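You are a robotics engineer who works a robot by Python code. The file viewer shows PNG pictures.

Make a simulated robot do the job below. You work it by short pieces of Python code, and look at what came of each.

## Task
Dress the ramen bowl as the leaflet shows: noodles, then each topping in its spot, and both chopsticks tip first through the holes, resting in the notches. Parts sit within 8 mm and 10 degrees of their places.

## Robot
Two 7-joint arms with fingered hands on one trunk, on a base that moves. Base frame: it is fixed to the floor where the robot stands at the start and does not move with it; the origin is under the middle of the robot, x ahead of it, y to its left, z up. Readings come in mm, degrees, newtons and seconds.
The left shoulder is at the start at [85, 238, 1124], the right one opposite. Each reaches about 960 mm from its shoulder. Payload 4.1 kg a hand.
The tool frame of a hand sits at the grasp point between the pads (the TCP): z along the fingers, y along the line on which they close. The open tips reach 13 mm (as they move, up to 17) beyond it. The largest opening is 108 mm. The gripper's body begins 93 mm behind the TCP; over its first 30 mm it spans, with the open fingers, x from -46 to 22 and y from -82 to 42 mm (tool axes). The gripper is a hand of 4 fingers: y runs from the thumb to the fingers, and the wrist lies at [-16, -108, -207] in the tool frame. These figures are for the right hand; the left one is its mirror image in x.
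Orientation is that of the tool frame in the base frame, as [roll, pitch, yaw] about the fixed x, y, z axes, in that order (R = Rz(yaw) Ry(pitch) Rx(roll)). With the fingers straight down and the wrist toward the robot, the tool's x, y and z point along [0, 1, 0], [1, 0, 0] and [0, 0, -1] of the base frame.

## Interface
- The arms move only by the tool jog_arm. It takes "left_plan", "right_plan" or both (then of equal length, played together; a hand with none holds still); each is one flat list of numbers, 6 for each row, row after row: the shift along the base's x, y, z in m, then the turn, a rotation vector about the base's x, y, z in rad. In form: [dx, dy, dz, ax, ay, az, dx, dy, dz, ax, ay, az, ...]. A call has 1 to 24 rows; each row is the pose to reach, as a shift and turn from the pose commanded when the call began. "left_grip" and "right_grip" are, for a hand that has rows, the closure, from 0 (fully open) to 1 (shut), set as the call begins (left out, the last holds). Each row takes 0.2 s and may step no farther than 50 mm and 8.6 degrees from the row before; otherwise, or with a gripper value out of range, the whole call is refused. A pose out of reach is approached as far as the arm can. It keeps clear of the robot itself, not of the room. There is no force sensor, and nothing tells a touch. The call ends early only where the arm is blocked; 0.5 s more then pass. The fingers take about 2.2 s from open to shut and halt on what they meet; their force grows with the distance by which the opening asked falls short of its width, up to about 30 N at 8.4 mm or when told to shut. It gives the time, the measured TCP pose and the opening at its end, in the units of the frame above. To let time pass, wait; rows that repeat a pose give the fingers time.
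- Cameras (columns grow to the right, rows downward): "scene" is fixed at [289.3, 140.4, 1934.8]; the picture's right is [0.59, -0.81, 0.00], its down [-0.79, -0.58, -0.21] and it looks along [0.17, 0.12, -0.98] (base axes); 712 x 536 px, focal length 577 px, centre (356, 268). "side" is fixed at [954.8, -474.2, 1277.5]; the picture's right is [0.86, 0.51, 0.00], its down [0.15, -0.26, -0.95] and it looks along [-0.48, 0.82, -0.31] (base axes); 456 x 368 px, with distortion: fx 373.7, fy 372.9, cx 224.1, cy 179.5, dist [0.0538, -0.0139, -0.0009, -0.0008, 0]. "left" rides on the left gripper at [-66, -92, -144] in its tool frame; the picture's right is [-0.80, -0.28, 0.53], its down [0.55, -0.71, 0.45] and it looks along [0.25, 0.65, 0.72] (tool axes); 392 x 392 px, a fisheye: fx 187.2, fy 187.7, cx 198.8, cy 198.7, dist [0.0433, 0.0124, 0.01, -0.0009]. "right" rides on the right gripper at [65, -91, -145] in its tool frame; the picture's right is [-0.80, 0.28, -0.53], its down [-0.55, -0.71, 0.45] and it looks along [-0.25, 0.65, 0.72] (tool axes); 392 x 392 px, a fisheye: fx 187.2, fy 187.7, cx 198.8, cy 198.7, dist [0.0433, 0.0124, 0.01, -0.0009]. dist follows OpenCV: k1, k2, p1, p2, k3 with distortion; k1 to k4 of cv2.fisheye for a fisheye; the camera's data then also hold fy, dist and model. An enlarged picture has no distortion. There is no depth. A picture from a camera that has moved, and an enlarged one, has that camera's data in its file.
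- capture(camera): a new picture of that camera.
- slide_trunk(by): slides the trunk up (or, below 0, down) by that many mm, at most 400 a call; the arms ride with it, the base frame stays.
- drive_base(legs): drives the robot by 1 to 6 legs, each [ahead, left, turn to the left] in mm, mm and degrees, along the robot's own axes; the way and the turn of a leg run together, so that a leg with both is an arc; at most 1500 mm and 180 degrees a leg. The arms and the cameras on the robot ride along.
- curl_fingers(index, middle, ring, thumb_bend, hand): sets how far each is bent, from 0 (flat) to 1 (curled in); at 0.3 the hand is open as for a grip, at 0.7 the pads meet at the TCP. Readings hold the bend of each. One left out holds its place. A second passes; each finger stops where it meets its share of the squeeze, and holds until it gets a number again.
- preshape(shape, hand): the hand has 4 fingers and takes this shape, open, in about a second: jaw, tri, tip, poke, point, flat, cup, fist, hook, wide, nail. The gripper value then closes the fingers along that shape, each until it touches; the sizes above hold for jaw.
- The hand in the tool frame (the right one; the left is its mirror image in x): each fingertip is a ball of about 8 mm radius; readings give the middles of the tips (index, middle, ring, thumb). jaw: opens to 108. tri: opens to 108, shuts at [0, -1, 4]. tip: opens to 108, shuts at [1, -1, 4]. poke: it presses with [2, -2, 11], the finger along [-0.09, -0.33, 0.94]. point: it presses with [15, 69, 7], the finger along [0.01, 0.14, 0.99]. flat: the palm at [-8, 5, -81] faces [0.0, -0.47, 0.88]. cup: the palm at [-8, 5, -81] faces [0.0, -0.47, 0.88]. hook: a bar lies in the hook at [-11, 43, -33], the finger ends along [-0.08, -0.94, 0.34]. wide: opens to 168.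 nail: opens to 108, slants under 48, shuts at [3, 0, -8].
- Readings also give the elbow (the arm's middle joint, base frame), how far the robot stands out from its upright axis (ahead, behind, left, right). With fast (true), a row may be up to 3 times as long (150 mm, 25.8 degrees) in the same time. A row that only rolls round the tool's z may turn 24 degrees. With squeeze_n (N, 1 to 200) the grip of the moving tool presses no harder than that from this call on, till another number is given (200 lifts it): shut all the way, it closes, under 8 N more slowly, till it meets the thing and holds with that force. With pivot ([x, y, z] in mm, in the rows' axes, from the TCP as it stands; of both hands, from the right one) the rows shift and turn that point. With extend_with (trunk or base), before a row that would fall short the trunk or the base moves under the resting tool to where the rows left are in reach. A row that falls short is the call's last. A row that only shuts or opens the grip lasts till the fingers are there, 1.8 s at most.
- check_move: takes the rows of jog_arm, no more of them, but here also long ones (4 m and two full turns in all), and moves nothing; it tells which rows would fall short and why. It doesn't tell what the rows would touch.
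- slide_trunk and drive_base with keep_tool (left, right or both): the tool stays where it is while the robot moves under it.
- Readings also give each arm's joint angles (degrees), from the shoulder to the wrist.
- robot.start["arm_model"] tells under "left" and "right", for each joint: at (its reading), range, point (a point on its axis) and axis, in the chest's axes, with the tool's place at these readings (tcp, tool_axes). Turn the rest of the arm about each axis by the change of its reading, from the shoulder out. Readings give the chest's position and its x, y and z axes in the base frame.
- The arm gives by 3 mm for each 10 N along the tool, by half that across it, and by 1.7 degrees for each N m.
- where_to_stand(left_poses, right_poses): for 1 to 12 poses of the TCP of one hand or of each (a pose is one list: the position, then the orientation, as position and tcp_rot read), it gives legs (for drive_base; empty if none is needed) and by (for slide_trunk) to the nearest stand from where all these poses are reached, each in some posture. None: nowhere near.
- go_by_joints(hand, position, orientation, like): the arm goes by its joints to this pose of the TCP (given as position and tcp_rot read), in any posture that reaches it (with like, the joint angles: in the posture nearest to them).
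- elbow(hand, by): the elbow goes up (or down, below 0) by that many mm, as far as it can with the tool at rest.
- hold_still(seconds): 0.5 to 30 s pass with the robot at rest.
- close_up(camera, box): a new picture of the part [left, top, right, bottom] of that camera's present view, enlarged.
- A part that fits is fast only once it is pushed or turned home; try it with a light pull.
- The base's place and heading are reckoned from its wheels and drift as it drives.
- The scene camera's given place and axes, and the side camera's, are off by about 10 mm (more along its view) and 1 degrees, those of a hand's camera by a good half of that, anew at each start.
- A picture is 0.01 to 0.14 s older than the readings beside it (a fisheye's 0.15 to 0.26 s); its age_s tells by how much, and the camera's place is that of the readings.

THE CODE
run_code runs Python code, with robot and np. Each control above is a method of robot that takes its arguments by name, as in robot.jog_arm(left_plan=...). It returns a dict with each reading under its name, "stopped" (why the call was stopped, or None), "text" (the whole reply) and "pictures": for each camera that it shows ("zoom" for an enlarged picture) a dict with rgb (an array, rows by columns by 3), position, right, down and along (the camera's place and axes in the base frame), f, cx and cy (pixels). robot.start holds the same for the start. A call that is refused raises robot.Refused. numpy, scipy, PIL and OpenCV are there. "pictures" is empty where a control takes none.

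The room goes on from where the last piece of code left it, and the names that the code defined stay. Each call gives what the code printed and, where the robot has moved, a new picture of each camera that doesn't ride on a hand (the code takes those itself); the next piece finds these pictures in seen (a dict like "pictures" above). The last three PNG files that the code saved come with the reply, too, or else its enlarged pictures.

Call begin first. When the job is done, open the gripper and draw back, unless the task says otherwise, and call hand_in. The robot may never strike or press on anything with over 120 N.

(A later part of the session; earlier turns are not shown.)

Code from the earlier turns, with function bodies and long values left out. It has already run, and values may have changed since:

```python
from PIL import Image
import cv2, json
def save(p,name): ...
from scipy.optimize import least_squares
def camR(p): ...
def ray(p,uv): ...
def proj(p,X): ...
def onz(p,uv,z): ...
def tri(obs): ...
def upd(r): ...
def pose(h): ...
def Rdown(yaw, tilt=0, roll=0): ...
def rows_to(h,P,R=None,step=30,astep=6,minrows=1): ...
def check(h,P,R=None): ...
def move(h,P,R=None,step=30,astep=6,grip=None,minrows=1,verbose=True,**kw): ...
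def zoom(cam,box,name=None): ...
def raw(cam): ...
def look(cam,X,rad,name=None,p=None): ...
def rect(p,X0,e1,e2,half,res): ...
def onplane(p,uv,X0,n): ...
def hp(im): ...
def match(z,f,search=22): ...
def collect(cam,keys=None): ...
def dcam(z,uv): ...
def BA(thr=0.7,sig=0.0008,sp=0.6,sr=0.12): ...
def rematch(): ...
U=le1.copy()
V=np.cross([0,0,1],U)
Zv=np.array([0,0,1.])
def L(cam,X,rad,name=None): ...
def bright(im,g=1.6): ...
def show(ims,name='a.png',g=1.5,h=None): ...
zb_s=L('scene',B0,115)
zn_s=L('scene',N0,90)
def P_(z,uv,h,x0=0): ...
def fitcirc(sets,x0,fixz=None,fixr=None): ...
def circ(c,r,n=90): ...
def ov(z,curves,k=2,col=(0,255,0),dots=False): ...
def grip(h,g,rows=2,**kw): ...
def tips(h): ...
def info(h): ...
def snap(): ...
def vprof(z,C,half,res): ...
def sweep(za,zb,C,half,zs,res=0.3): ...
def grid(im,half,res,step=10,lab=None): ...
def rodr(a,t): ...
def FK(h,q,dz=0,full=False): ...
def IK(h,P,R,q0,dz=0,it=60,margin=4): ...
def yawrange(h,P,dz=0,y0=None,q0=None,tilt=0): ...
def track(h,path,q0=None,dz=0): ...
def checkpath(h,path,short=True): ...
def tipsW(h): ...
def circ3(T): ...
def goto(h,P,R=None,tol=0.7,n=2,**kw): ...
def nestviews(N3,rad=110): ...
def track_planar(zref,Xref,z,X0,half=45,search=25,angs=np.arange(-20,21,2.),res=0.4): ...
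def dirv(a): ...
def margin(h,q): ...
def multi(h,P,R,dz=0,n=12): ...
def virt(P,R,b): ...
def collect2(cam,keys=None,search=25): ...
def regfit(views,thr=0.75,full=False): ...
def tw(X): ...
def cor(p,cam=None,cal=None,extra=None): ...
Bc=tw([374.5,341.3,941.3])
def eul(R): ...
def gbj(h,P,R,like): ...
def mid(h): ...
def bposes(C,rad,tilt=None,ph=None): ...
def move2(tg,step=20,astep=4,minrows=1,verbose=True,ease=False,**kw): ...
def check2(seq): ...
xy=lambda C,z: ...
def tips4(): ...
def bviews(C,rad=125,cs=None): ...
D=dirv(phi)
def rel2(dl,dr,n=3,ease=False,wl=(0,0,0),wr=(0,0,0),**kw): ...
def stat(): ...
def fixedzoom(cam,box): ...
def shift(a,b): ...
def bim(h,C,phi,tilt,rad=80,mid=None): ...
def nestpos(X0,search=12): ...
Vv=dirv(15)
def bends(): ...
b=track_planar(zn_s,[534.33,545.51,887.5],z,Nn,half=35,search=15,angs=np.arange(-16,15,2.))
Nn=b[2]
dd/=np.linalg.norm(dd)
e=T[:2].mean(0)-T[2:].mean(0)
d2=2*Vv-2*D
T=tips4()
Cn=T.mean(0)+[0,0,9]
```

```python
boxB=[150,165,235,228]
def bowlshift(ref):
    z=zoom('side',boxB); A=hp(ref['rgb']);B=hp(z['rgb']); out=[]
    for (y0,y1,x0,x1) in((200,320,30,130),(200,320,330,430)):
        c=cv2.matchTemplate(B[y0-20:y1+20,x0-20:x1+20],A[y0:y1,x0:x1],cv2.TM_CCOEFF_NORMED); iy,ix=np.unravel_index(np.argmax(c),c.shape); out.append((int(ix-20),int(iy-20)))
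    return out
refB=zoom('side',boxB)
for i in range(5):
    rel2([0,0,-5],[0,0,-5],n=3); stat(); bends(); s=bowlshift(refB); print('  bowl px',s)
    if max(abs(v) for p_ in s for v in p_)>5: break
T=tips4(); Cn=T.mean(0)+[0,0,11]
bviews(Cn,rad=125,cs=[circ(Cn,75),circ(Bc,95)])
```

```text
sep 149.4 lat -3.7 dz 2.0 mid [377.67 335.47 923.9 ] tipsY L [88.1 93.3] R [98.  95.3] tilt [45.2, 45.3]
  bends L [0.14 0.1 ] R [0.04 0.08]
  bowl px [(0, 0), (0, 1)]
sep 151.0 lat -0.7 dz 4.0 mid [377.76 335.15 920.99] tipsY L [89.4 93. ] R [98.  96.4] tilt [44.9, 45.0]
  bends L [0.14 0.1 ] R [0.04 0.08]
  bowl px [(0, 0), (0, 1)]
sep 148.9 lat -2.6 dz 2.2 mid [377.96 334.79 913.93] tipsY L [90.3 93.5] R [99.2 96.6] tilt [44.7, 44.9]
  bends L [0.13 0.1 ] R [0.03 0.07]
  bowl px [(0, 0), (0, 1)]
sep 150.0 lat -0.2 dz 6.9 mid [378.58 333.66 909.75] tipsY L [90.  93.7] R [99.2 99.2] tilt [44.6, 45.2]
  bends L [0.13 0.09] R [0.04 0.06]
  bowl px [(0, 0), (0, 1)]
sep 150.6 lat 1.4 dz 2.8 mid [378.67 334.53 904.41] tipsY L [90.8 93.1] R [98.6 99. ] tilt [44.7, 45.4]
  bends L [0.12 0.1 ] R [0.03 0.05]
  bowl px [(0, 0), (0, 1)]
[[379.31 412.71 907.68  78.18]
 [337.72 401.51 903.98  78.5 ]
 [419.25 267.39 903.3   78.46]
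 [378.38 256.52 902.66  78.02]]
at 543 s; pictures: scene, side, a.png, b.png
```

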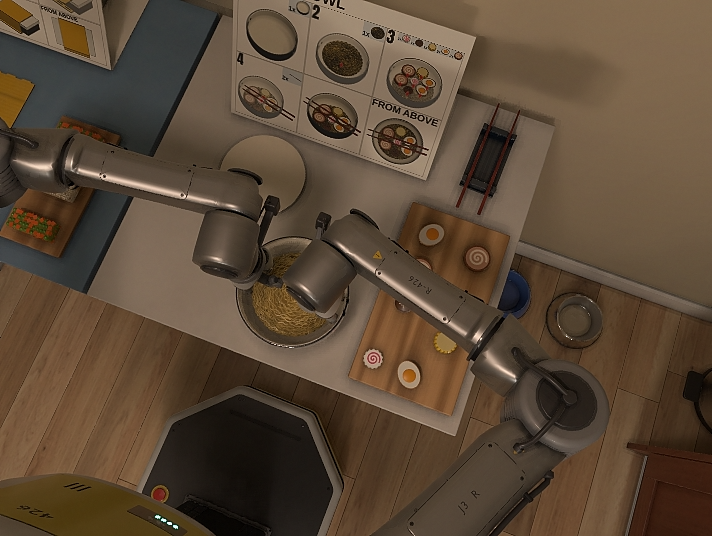

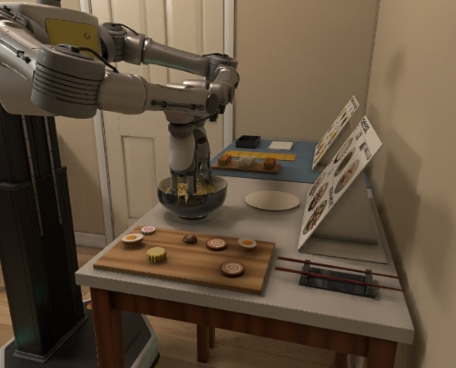

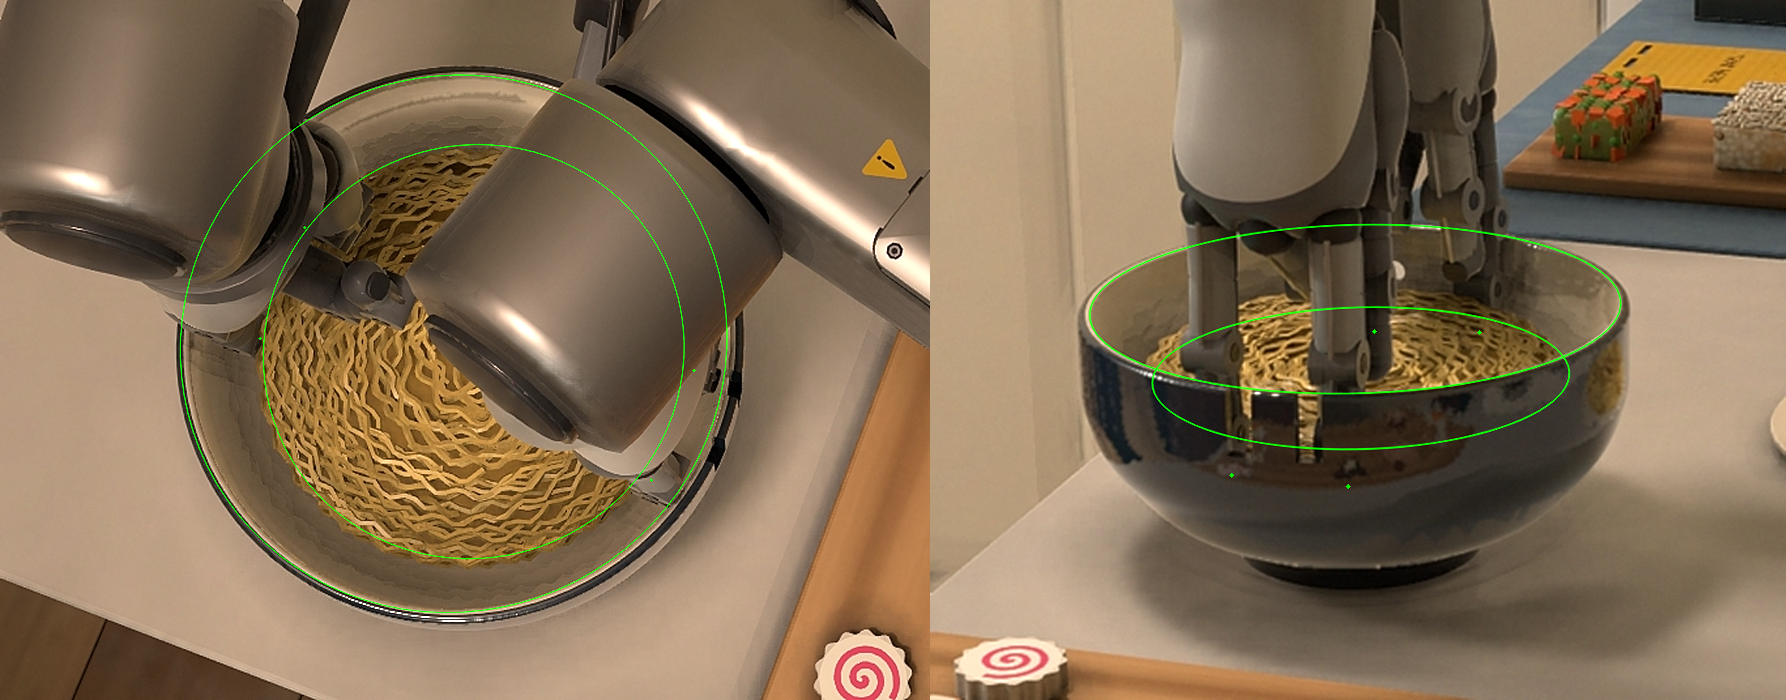

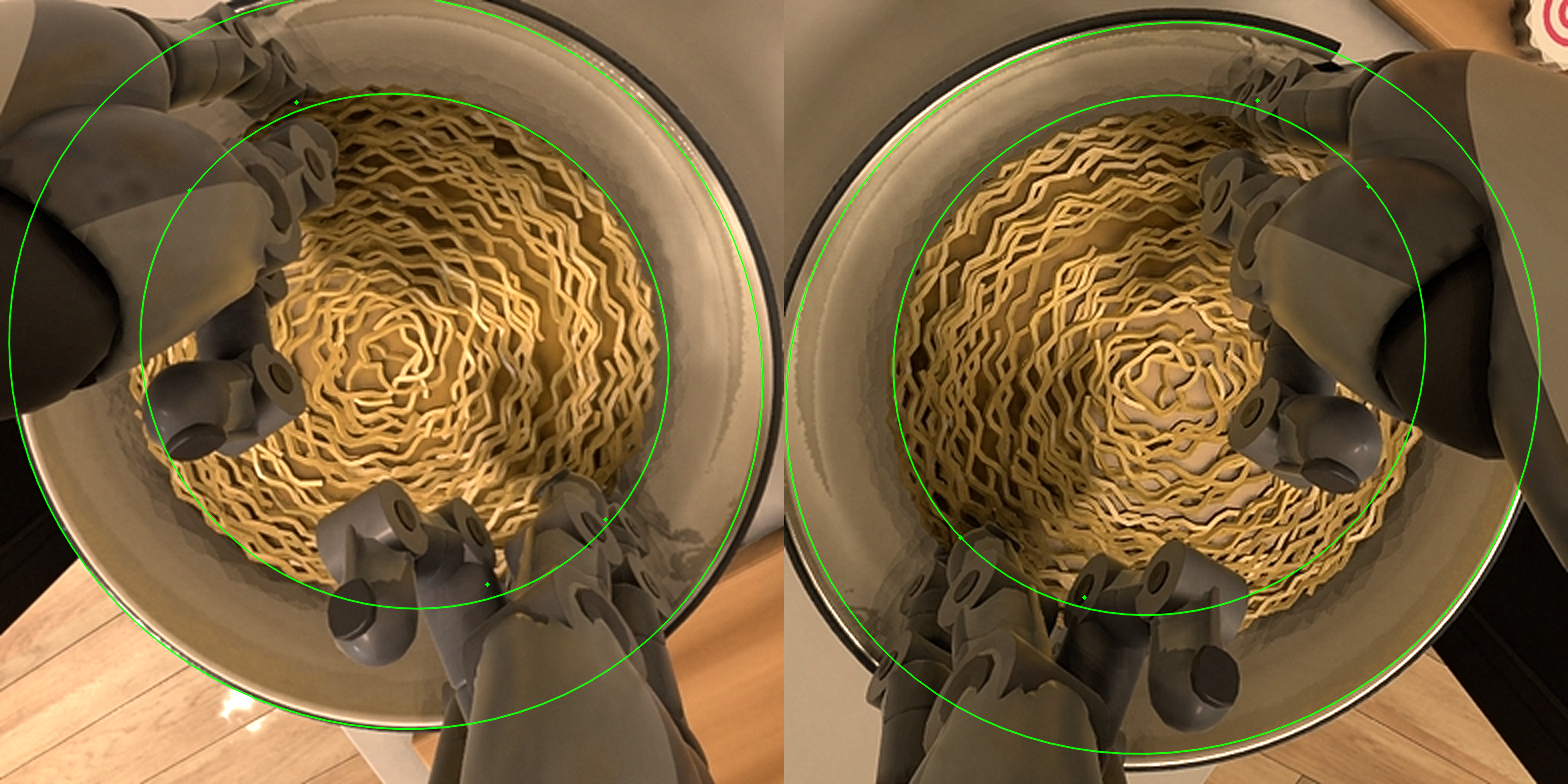

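```python
ims=[]
for h,nb in(('left',0.10),('right',0.07),('left',0.07),('right',0.04),('left',0.04),('right',0.01),('left',0.01)):
    upd(robot.curl_fingers(index=nb,ring=nb,hand=h)); print(h,nb,end=' '); stat(); z=zoom('side',boxB); ims.append(z['rgb'])
print(bowlshift(refB))
ims.append(ims[0]*0); Image.fromarray(bright(np.vstack([np.hstack(ims[:4]),np.hstack(ims[4:])]))).save('c.png')
Cn=xy(Bc,892)
bviews(Cn,rad=125,cs=[circ(Cn,75),circ(Bc,95)])
```

```text
left 0.1 sep 151.8 lat 2.7 dz 0.2 mid [377.87 334.21 904.25] tipsY L [94.4 93.9] R [100.9  99.1] tilt [45.6, 45.5]
right 0.07 sep 151.0 lat 3.2 dz 1.5 mid [377.14 336.36 903.  ] tipsY L [95.8 94.9] R [97.8 97.7] tilt [45.7, 45.5]
left 0.07 sep 152.0 lat -1.0 dz 0.9 mid [378.29 337.85 901.6 ] tipsY L [97.2 98.1] R [98.3 97.2] tilt [46.1, 45.9]
right 0.04 sep 153.8 lat -0.8 dz 1.3 mid [378.33 336.85 901.86] tipsY L [95.8 97.6] R [ 98.2 101.3] tilt [46.3, 46.2]
left 0.04 sep 152.7 lat 2.6 dz 1.6 mid [376.96 338.06 901.81] tipsY L [98.1 99.5] R [97.5 98.9] tilt [46.3, 46.2]
right 0.01 sep 153.5 lat -2.0 dz 2.3 mid [377.74 337.14 901.66] tipsY L [96.2 98.7] R [ 99.1 100.1] tilt [46.3, 46.2]
left 0.01 sep 152.3 lat 1.1 dz 1.7 mid [376.14 338.32 900.74] tipsY L [100.4 101.2] R [ 99.1 100.7] tilt [46.6, 46.6]
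[(0, -1), (0, 0)]
[[381.53 419.11 902.56  82.01]
 [330.29 404.39 900.65  80.72]
 [416.16 270.39 900.58  78.47]
 [376.55 259.39 899.15  77.97]]
at 553 s; pictures: scene, side, c.png, a.png, b.png
```

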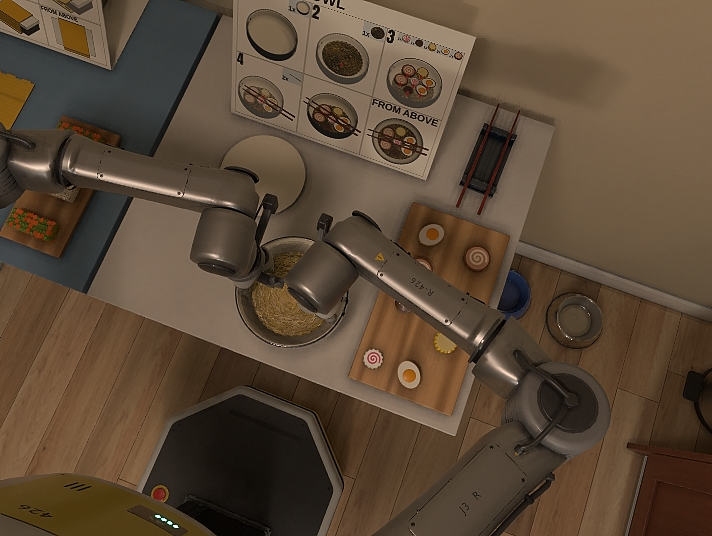

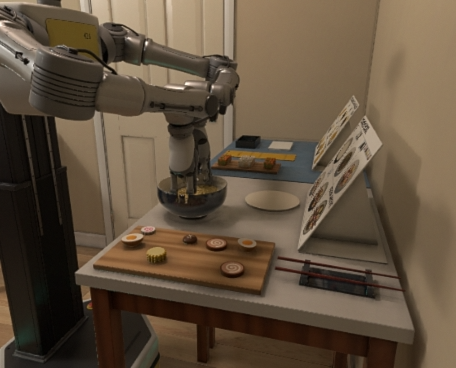

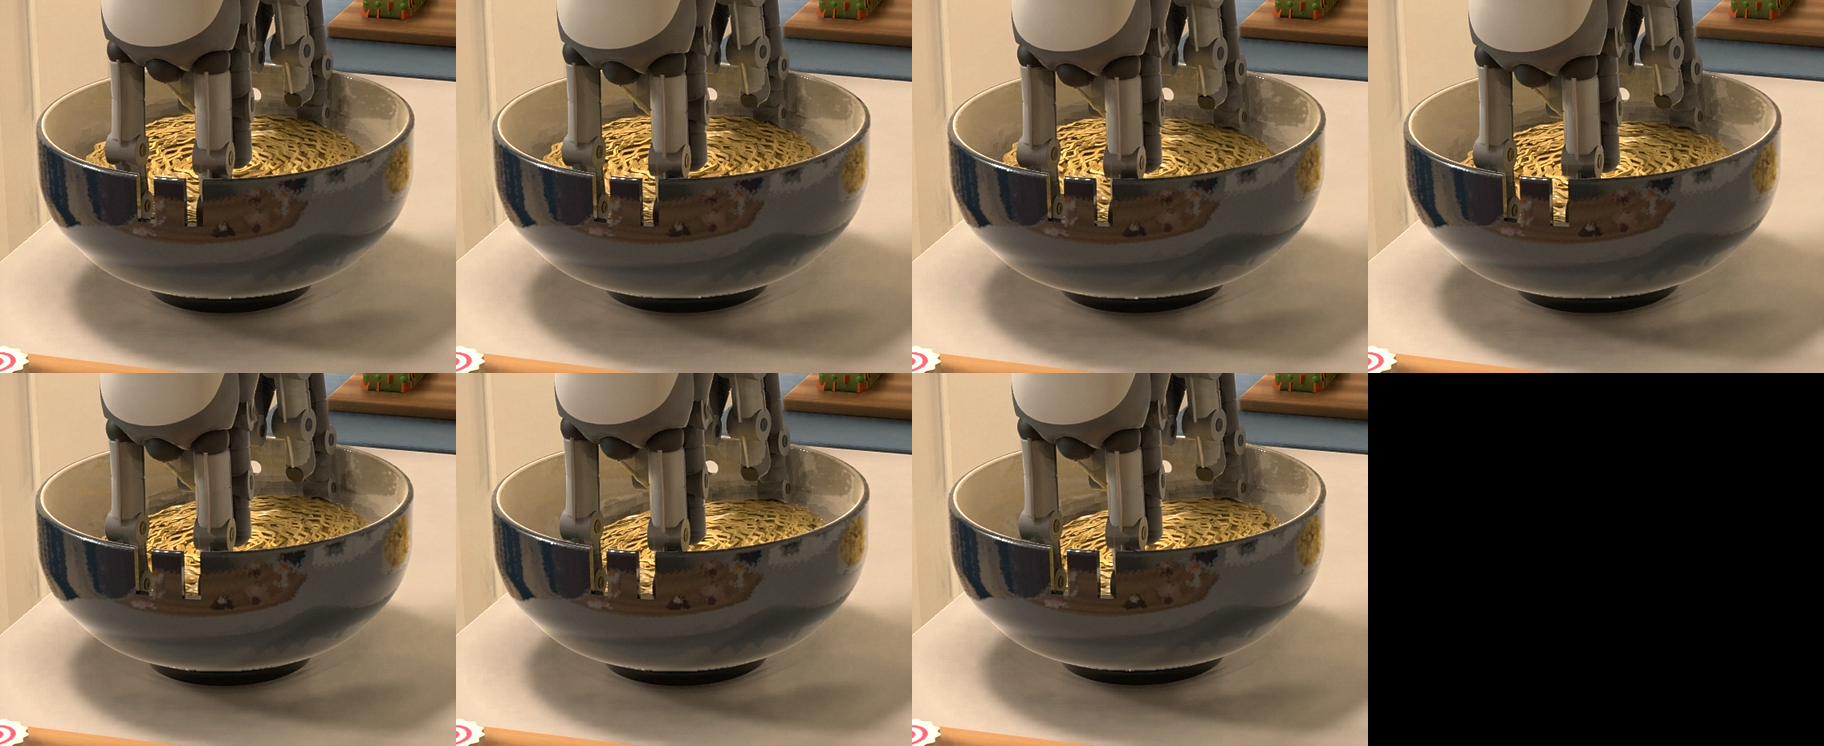

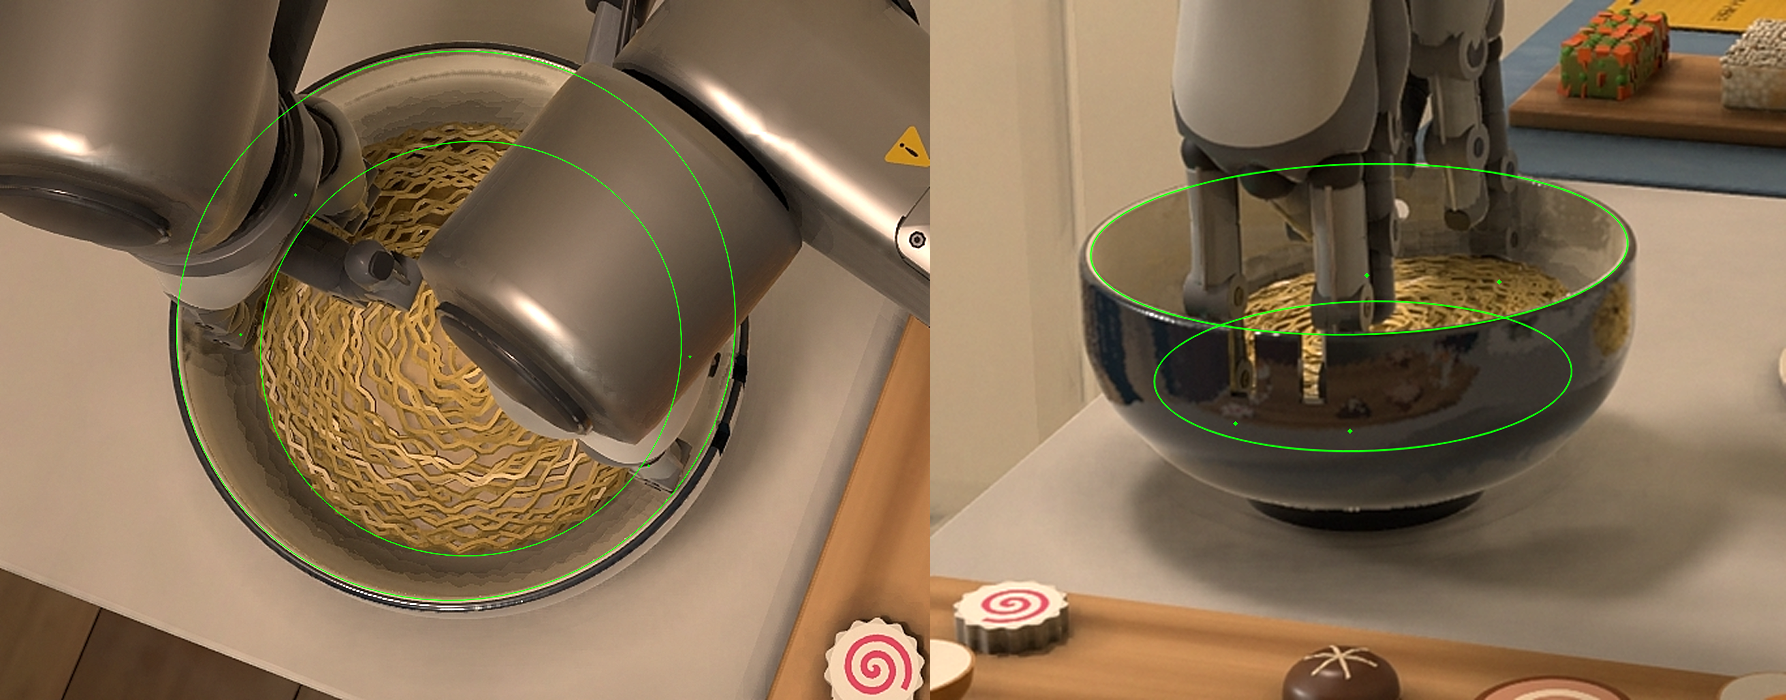

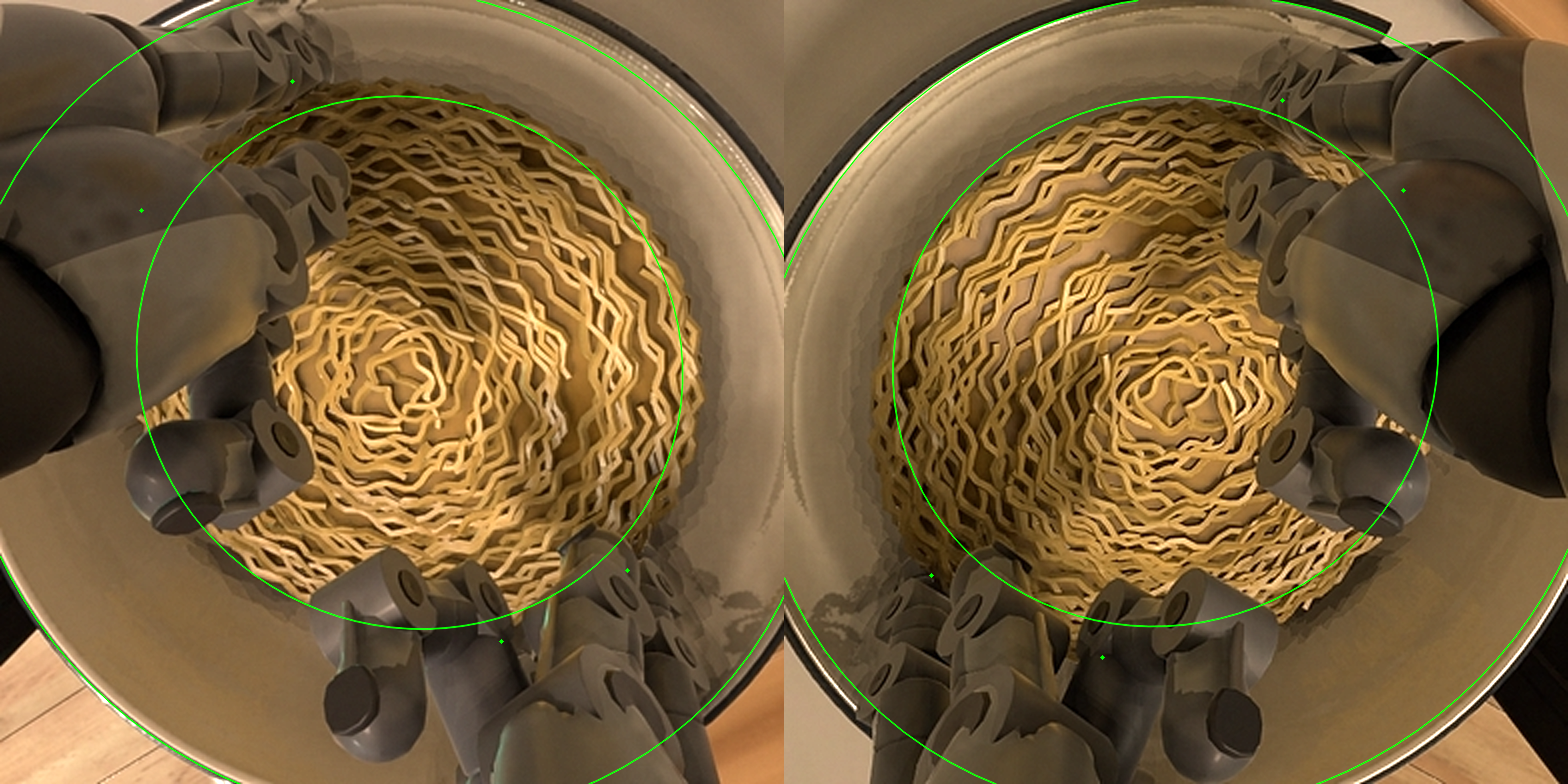

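```python
ims=[]
for h in('left','right'): upd(robot.curl_fingers(index=0.0,ring=0.0,hand=h))
for i in range(4):
    rel2([0,0,3],[0,0,3],n=2); upd(robot.hold_still(seconds=0.5)); stat(); z=zoom('side',boxB); ims.append(z['rgb']); print(bowlshift(refB))
Image.fromarray(bright(np.hstack(ims[:4]))).save('c.png')
bviews(Cn,rad=125,cs=[circ(Cn,75),circ(Bc,95)])
```

```text
sep 154.4 lat -1.3 dz -0.4 mid [376.87 337.65 902.93] tipsY L [97.7 99.7] R [100.5  99.9] tilt [46.8, 46.8]
[(1, -1), (0, 0)]
sep 155.4 lat -0.3 dz 1.4 mid [379.97 338.91 905.65] tipsY L [ 97.4 100.7] R [ 97.9 100.1] tilt [46.8, 46.7]
[(7, -2), (6, 0)]
sep 156.4 lat -0.5 dz 1.2 mid [377.01 340.27 907.59] tipsY L [ 99.9 102.4] R [100.2  98.3] tilt [46.8, 46.6]
[(3, -1), (2, 0)]
sep 156.1 lat 1.5 dz -1.9 mid [375.17 337.26 911.15] tipsY L [ 99.5 100. ] R [100.8 100.9] tilt [46.8, 46.6]
[(1, -1), (0, 0)]
[[383.87 421.11 911.37  84.2 ]
 [324.64 403.81 909.07  83.54]
 [416.25 266.19 913.29  82.13]
 [375.91 257.94 910.88  79.41]]
at 561 s; pictures: scene, side, c.png, a.png, b.png
```

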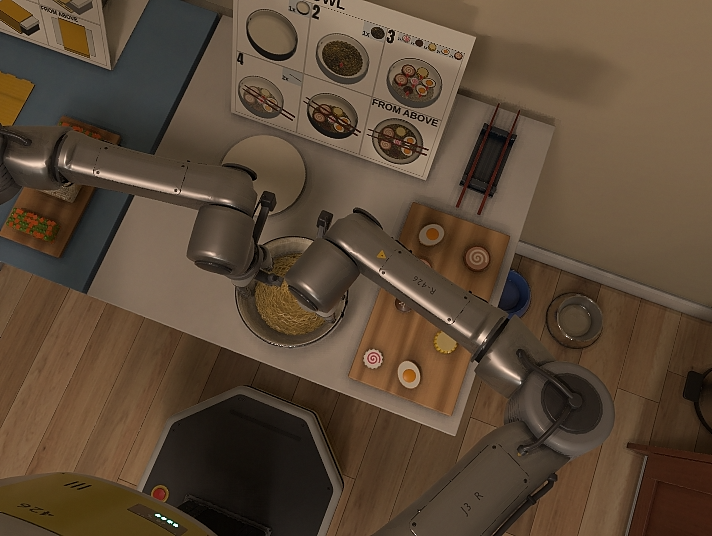

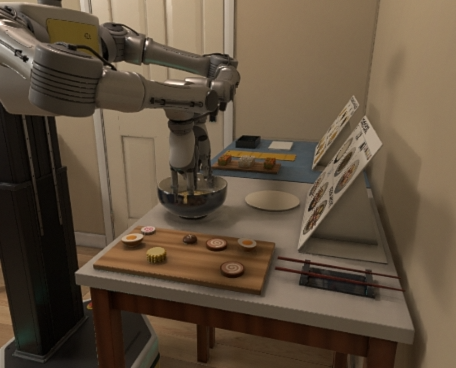

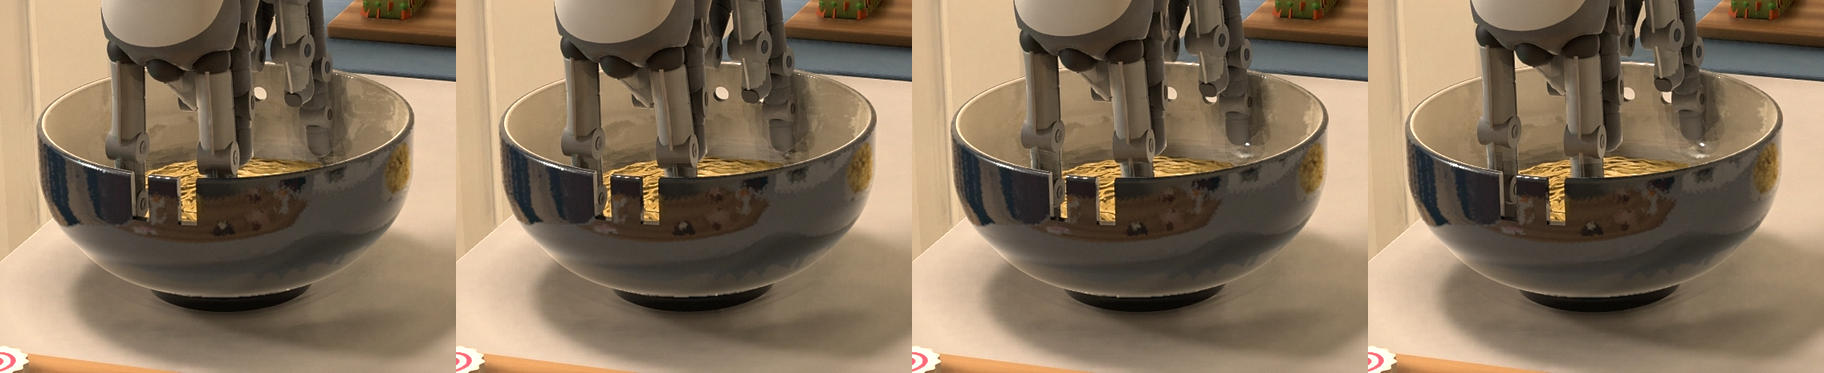

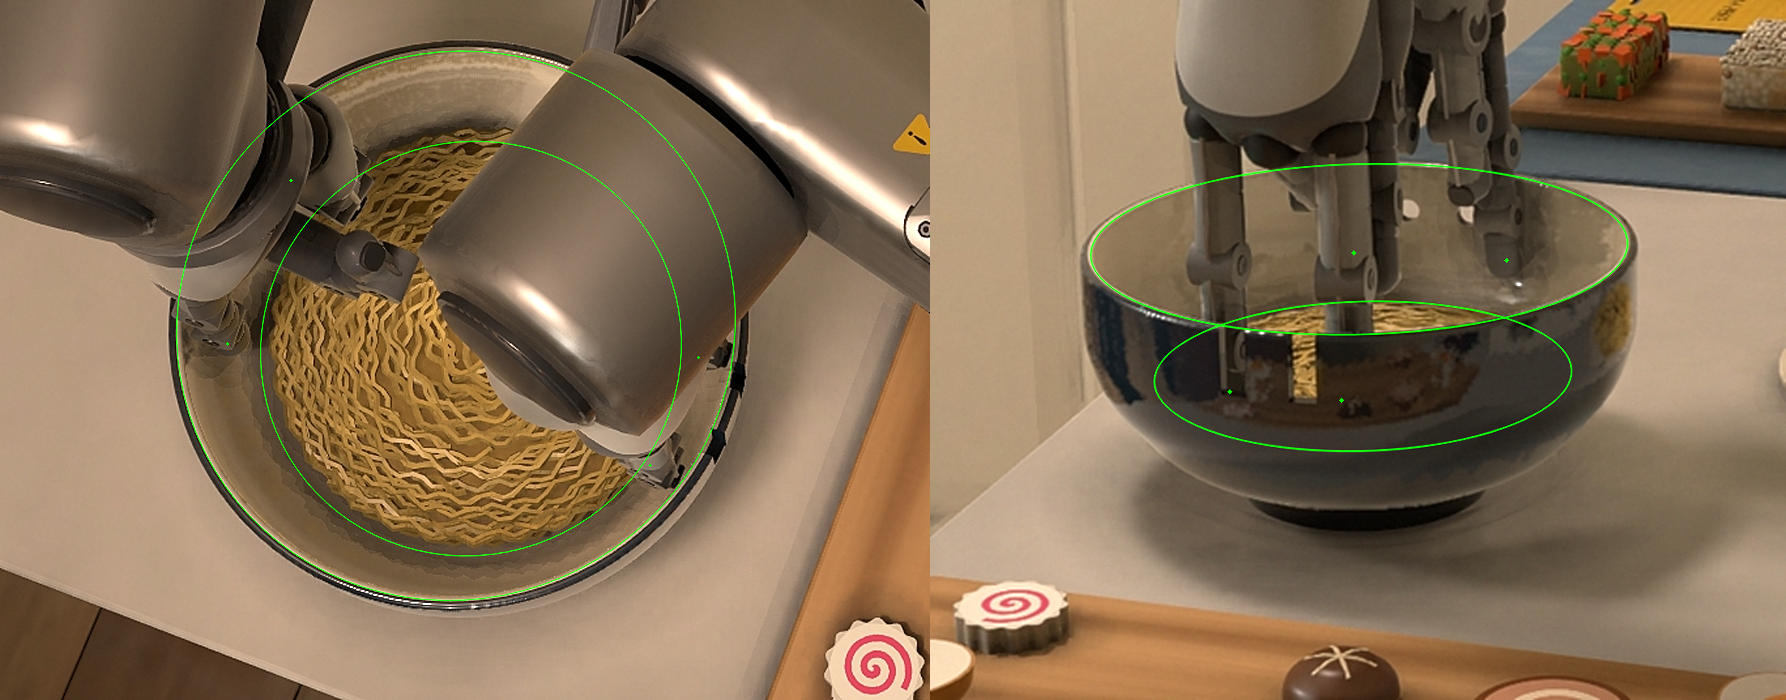

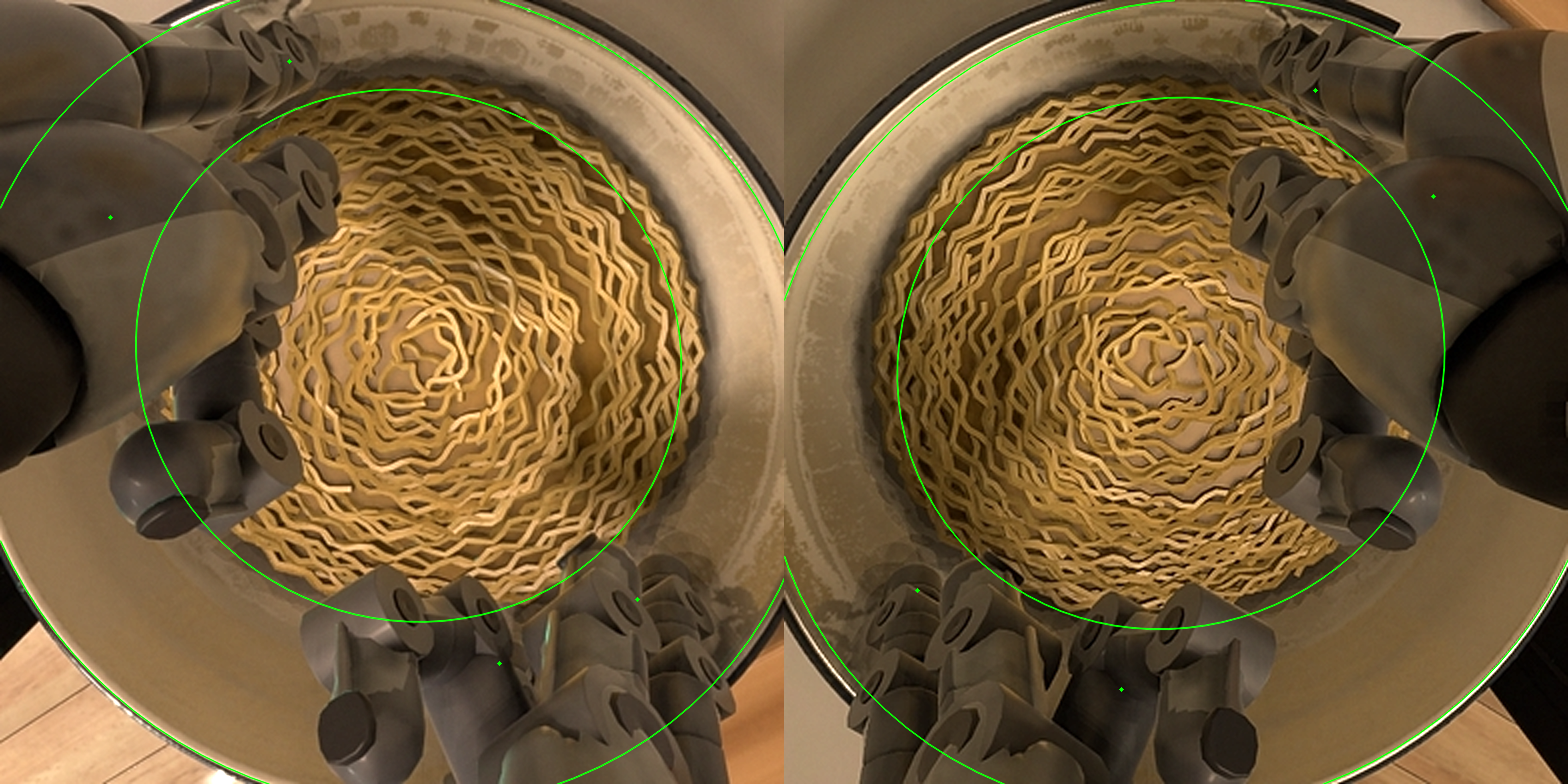

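```python
for nb in(0.04,0.08):
    for h in('left','right'): upd(robot.curl_fingers(index=nb,ring=nb,hand=h))
stat(); print(bowlshift(refB))
rel2([0,0,20],[0,0,20],n=6); print(bowlshift(refB)); rel2([0,0,60],[0,0,60],n=6); print(bowlshift(refB))
rel2(130*D+[0,0,30],-130*D+[0,0,30],n=8); upd(robot.hold_still(seconds=0.7))
zs5=L('scene',xy(Bc,920),120); zl5=L('left',xy(Bc,900),110); zr5=L('right',xy(Bc,900),110); zd5=L('side',xy(Bc,910),115)
cs=[circ(Cn,75),circ(Bc,95)]
show([ov(zs5,cs),ov(zd5,cs)],'a.png',h=700); show([ov(zl5,cs),ov(zr5,cs)],'b.png',h=784)
```

```text
sep 144.4 lat 4.8 dz -0.3 mid [373.74 337.77 912.86] tipsY L [94.5 94. ] R [93.9 95.8] tilt [46.5, 46.5]
[(-6, 1), (-6, 0)]
[(-6, 1), (-6, 0)]
[(-6, 1), (-6, 0)]
at 573 s; pictures: scene, side, a.png, b.png
```

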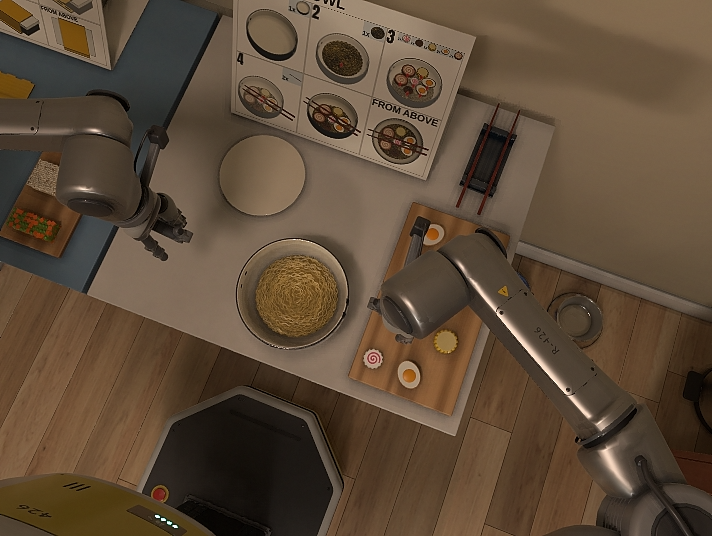

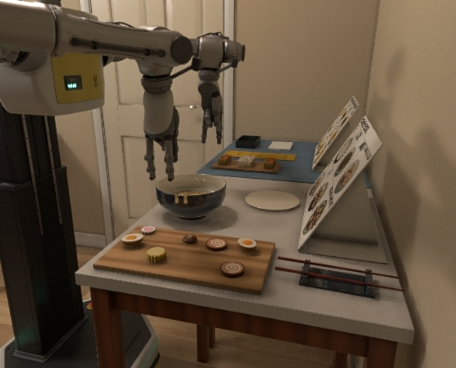

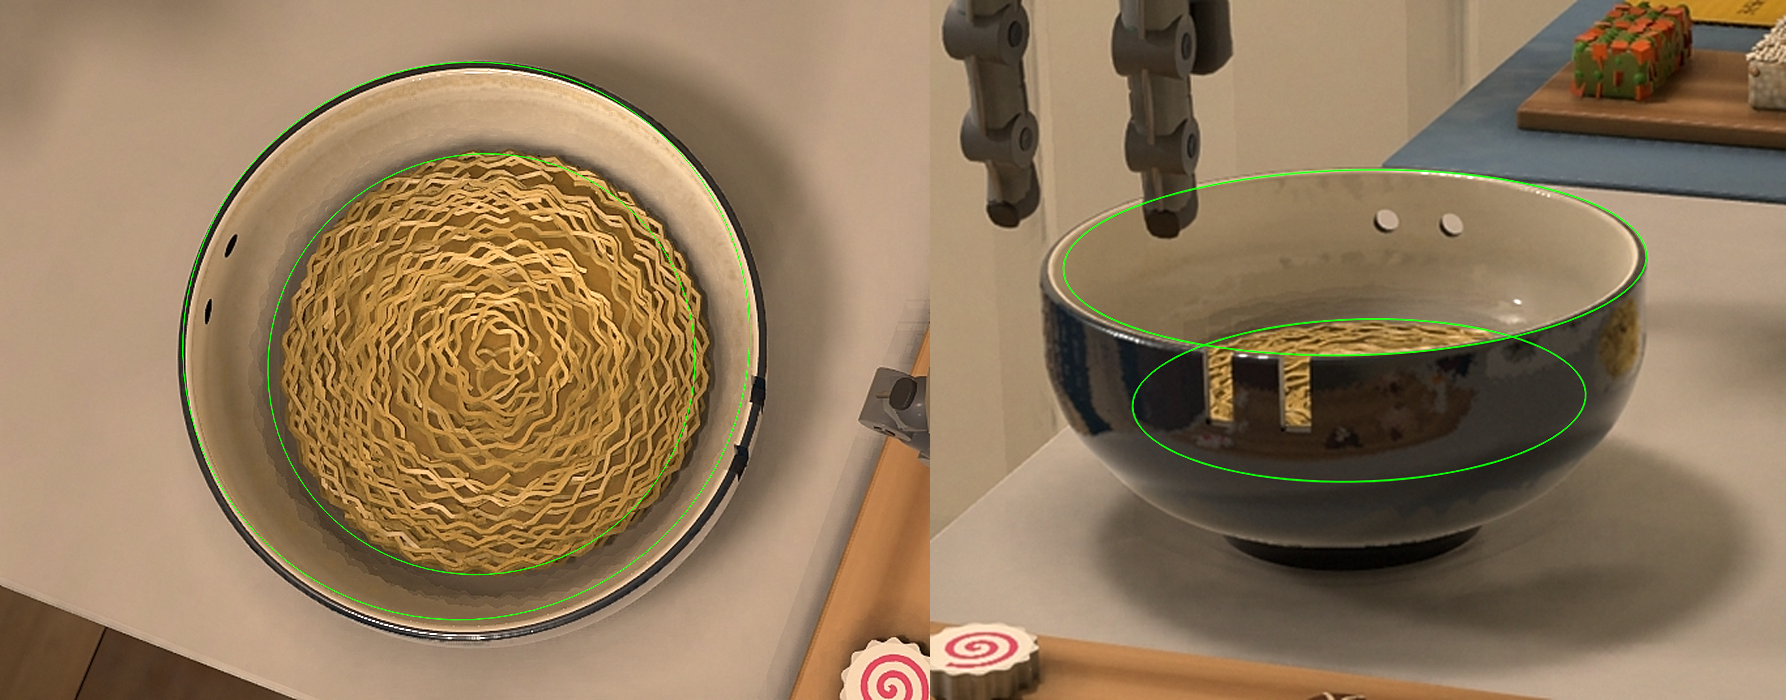

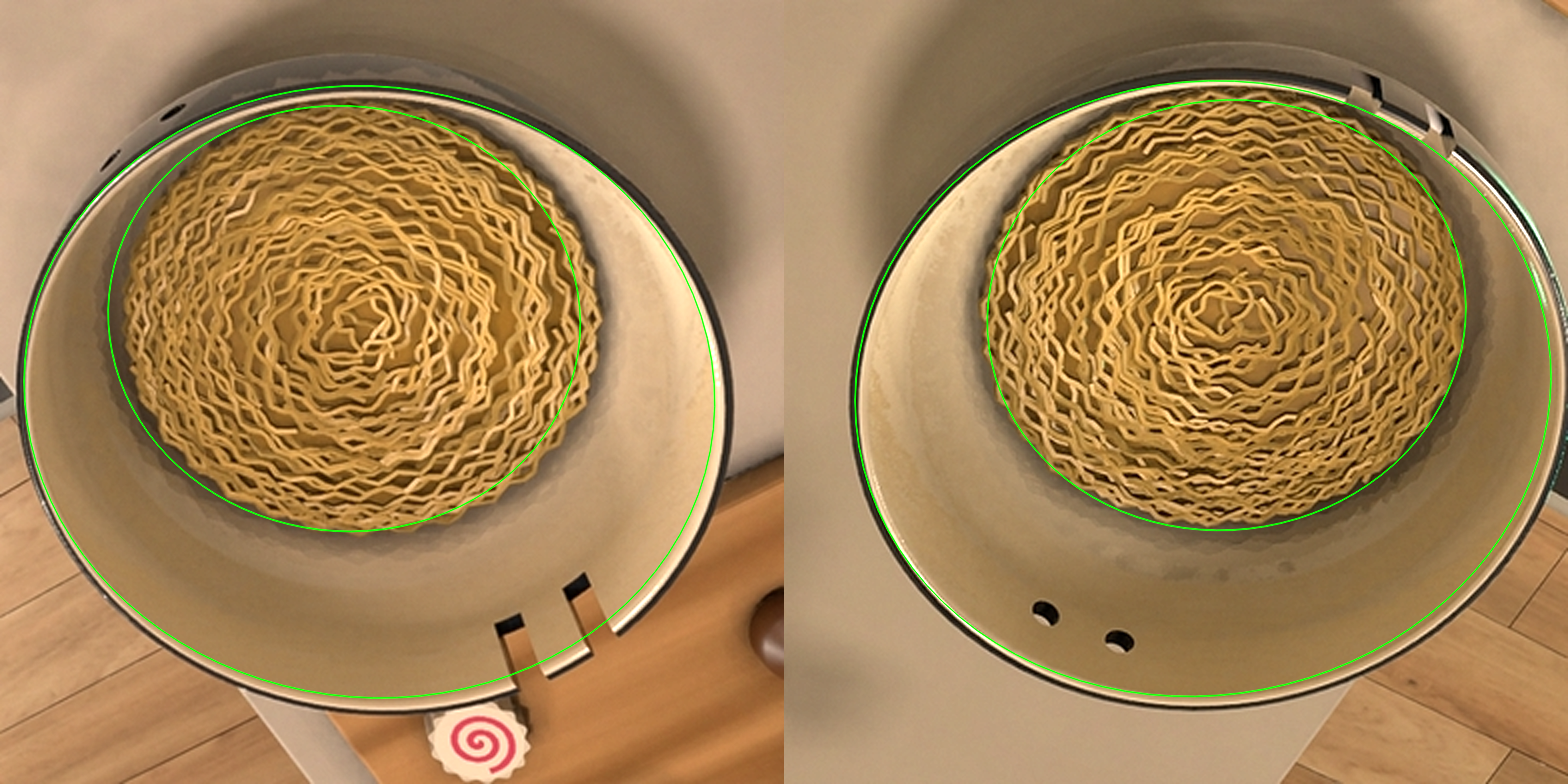

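```python
from scipy.ndimage import map_coordinates
def sample(z,P):
    uv=proj(z,P); g=np.asarray(z['rgb']).astype(np.float32)
    return np.stack([map_coordinates(g[...,c],[uv[:,1],uv[:,0]],order=1,cval=np.nan) for c in range(3)],-1)
def lsq_circle(P):
    P=np.array(P); s=least_squares(lambda x:np.linalg.norm(P[:,:2]-x[:2],axis=1)-x[2],[*P[:,:2].mean(0),80],loss='cauchy',f_scale=0.4); return s.x,np.median(abs(s.fun))
def find_rim(z,C,zr=941.3):
    out=[]; rr=np.arange(88,106,0.1)
    for a in np.arange(0,360,4):
        v=sample(z,xy(C,zr)+rr[:,None]*dirv(a)).mean(1)
        if np.isnan(v).any(): continue
        g=np.gradient(cv2.GaussianBlur(v.reshape(-1,1),(0,0),2).ravel()); i=np.argmin(g); out.append(xy(C,zr)+rr[i]*dirv(a))
    return lsq_circle(out)
print('old rim',find_rim(zb_s,[374.5,341.3]))
for z in(zs5,zl5,zr5): print(z['cam'],find_rim(z,Bc+[-3,-3,0]))
def nestplane(za,zb,C,zs=np.arange(878,905,0.5)):
    P=[]
    for off in [(0,0)]+[tuple(r_*dirv(a)[:2]) for r_ in(30,55) for a in range(0,360,45)]:
        z,s=sweep(za,zb,np.array(C[:2])+off,11,zs); 
        if s>0.35: P.append([*off,z])
    P=np.array(P); s=least_squares(lambda x:x[0]+P[:,:2]@x[1:]-P[:,2],[890,0,0],loss='cauchy',f_scale=0.5)
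    print('z0 %.1f tilt %.1f deg, high side at yaw %.0f, n %d, res %.2f'%(s.x[0],np.degrees(np.hypot(*s.x[1:])),np.degrees(np.arctan2(s.x[2],s.x[1])),len(P),np.median(abs(s.fun)))); return s.x
pl=nestplane(zl5,zr5,Bc); nestplane(zs5,zr5,Bc); nestplane(zs5,zl5,Bc)
b=track_planar(zn_s,[534.33,545.51,887.5],zs5,xy(Bc,pl[0]),half=40,search=15,angs=np.arange(-20,10,2.)); print(b)
```

```text
old rim (array([375.31, 341.23,  95.96]), np.float64(0.05611505131919614))
scene (array([373.9 , 333.89,  95.96]), np.float64(0.06435058727205956))
left (array([375.66, 334.13,  96.33]), np.float64(0.0572667536035496))
right (array([372.26, 336.41,  96.9 ]), np.float64(0.0826059717119847))
Traceback (most recent call last):
  File "code62", line 24, in <module>
    pl=nestplane(zl5,zr5,Bc); nestplane(zs5,zr5,Bc); nestplane(zs5,zl5,Bc)
  File "code62", line 22, in nestplane
    P=np.array(P); s=least_squares(lambda x:x[0]+P[:,:2]@x[1:]-P[:,2],[890,0,0],loss='cauchy',f_scale=0.5)
                     ~~~~~~~~~~~~~^^^^^^^^^^^^^^^^^^^^^^^^^^^^^^^^^^^^^^^^^^^^^^^^^^^^^^^^^^^^^^^^^^^^^^^^
  File "code62", line 22, in <lambda>
    P=np.array(P); s=least_squares(lambda x:x[0]+P[:,:2]@x[1:]-P[:,2],[890,0,0],loss='cauchy',f_scale=0.5)
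                                                 ~^^^^^^
IndexError: too many indices for array: array is 1-dimensional, but 2 were indexed
at 573 s; pictures: none, as the robot has not moved
```

```python
def align_rim(z,Cref,rref=95.96):
    q=dict(z)
    for i in range(3):
        (cx,cy,r_),e=find_rim(q,Cref)
        c=np.array([cx,cy,941.3]); q['position']=xy(Cref,941.3)+(q['position']-c)*(rref/r_)
    print(z['cam'],'shift',q['position']-z['position']); return q
def pair_points(za,zb,Xs,half=10,search=8,res=0.3):
    out=[]
    for X in Xs:
        a=hp(rect(za,X,U,V,half+4,res)); m=int(round(4/res)); a=a[m:-m,m:-m]; n=int(round(search/res)); b=hp(rect(zb,X,U,V,half+search,res))
        c=cv2.matchTemplate(b,a,cv2.TM_CCOEFF_NORMED); iy,ix=np.unravel_index(np.argmax(c),c.shape); cy_,cx_=(np.array(c.shape)-1)/2
        Y=np.array(X)+(ix-cx_)*res*U-(iy-cy_)*res*V
        P,e=tri([(za,proj(za,X)[0]),(zb,proj(zb,Y)[0])]); out.append([*P,c.max(),e[0]])
    return np.array(out)
def nestplane(za,zb,C,z0=891,radii=(30,55)):
    Xs=[xy(C,z0)]+[xy(C,z0)+r_*dirv(a) for r_ in radii for a in range(0,360,45)]
    P=pair_points(za,zb,Xs); P=P[P[:,3]>0.35]
    s=least_squares(lambda x:x[0]+(P[:,:2]-C[:2])@x[1:]-P[:,2],[890,0,0],loss='cauchy',f_scale=0.5)
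    print(za['cam'],zb['cam'],'z0 %.1f tilt %.1f deg, high side at yaw %.0f, n %d, res %.2f miss %.2f'%(s.x[0],np.degrees(np.hypot(*s.x[1:])),np.degrees(np.arctan2(s.x[2],s.x[1])),len(P),np.median(abs(s.fun)),np.median(P[:,4]))); return s.x
Bc=np.array([373.9,333.9,941.3])
al=align_rim(zl5,Bc); ar=align_rim(zr5,Bc)
pl=nestplane(al,ar,Bc); nestplane(zs5,ar,Bc); nestplane(zs5,al,Bc)
b=track_planar(zn_s,[534.33,545.51,887.5],zs5,xy(Bc,pl[0]),half=40,search=15,angs=np.arange(-20,10,2.)); print(b,b[2]-Bc)
def topview(z,C,zz,half=105,res=0.25,u=None):
    u=U if u is None else u
    return grid(rect(z,xy(C,zz),u,np.cross(Zv,u),half,res),(half,half),res)
im=topview(zs5,Bc,pl[0]); cv2.circle(im,(420,420),300,(0,255,0),1); show([im],'a.png')
```

```text
left shift [-1.84 -0.94 -1.15]
right shift [ 0.52 -1.24 -2.89]
left right z0 891.8 tilt 0.3 deg, high side at yaw -75, n 17, res 0.14 miss 0.07
scene right z0 891.3 tilt 0.3 deg, high side at yaw 18, n 17, res 0.07 miss 0.20
scene left z0 891.3 tilt 0.2 deg, high side at yaw -101, n 17, res 0.14 miss 0.10
(np.float32(0.93094814), np.float64(-6.0), array([377.83, 333.93, 891.78])) [  3.93   0.03 -49.52]
at 573 s; pictures: a.png
```

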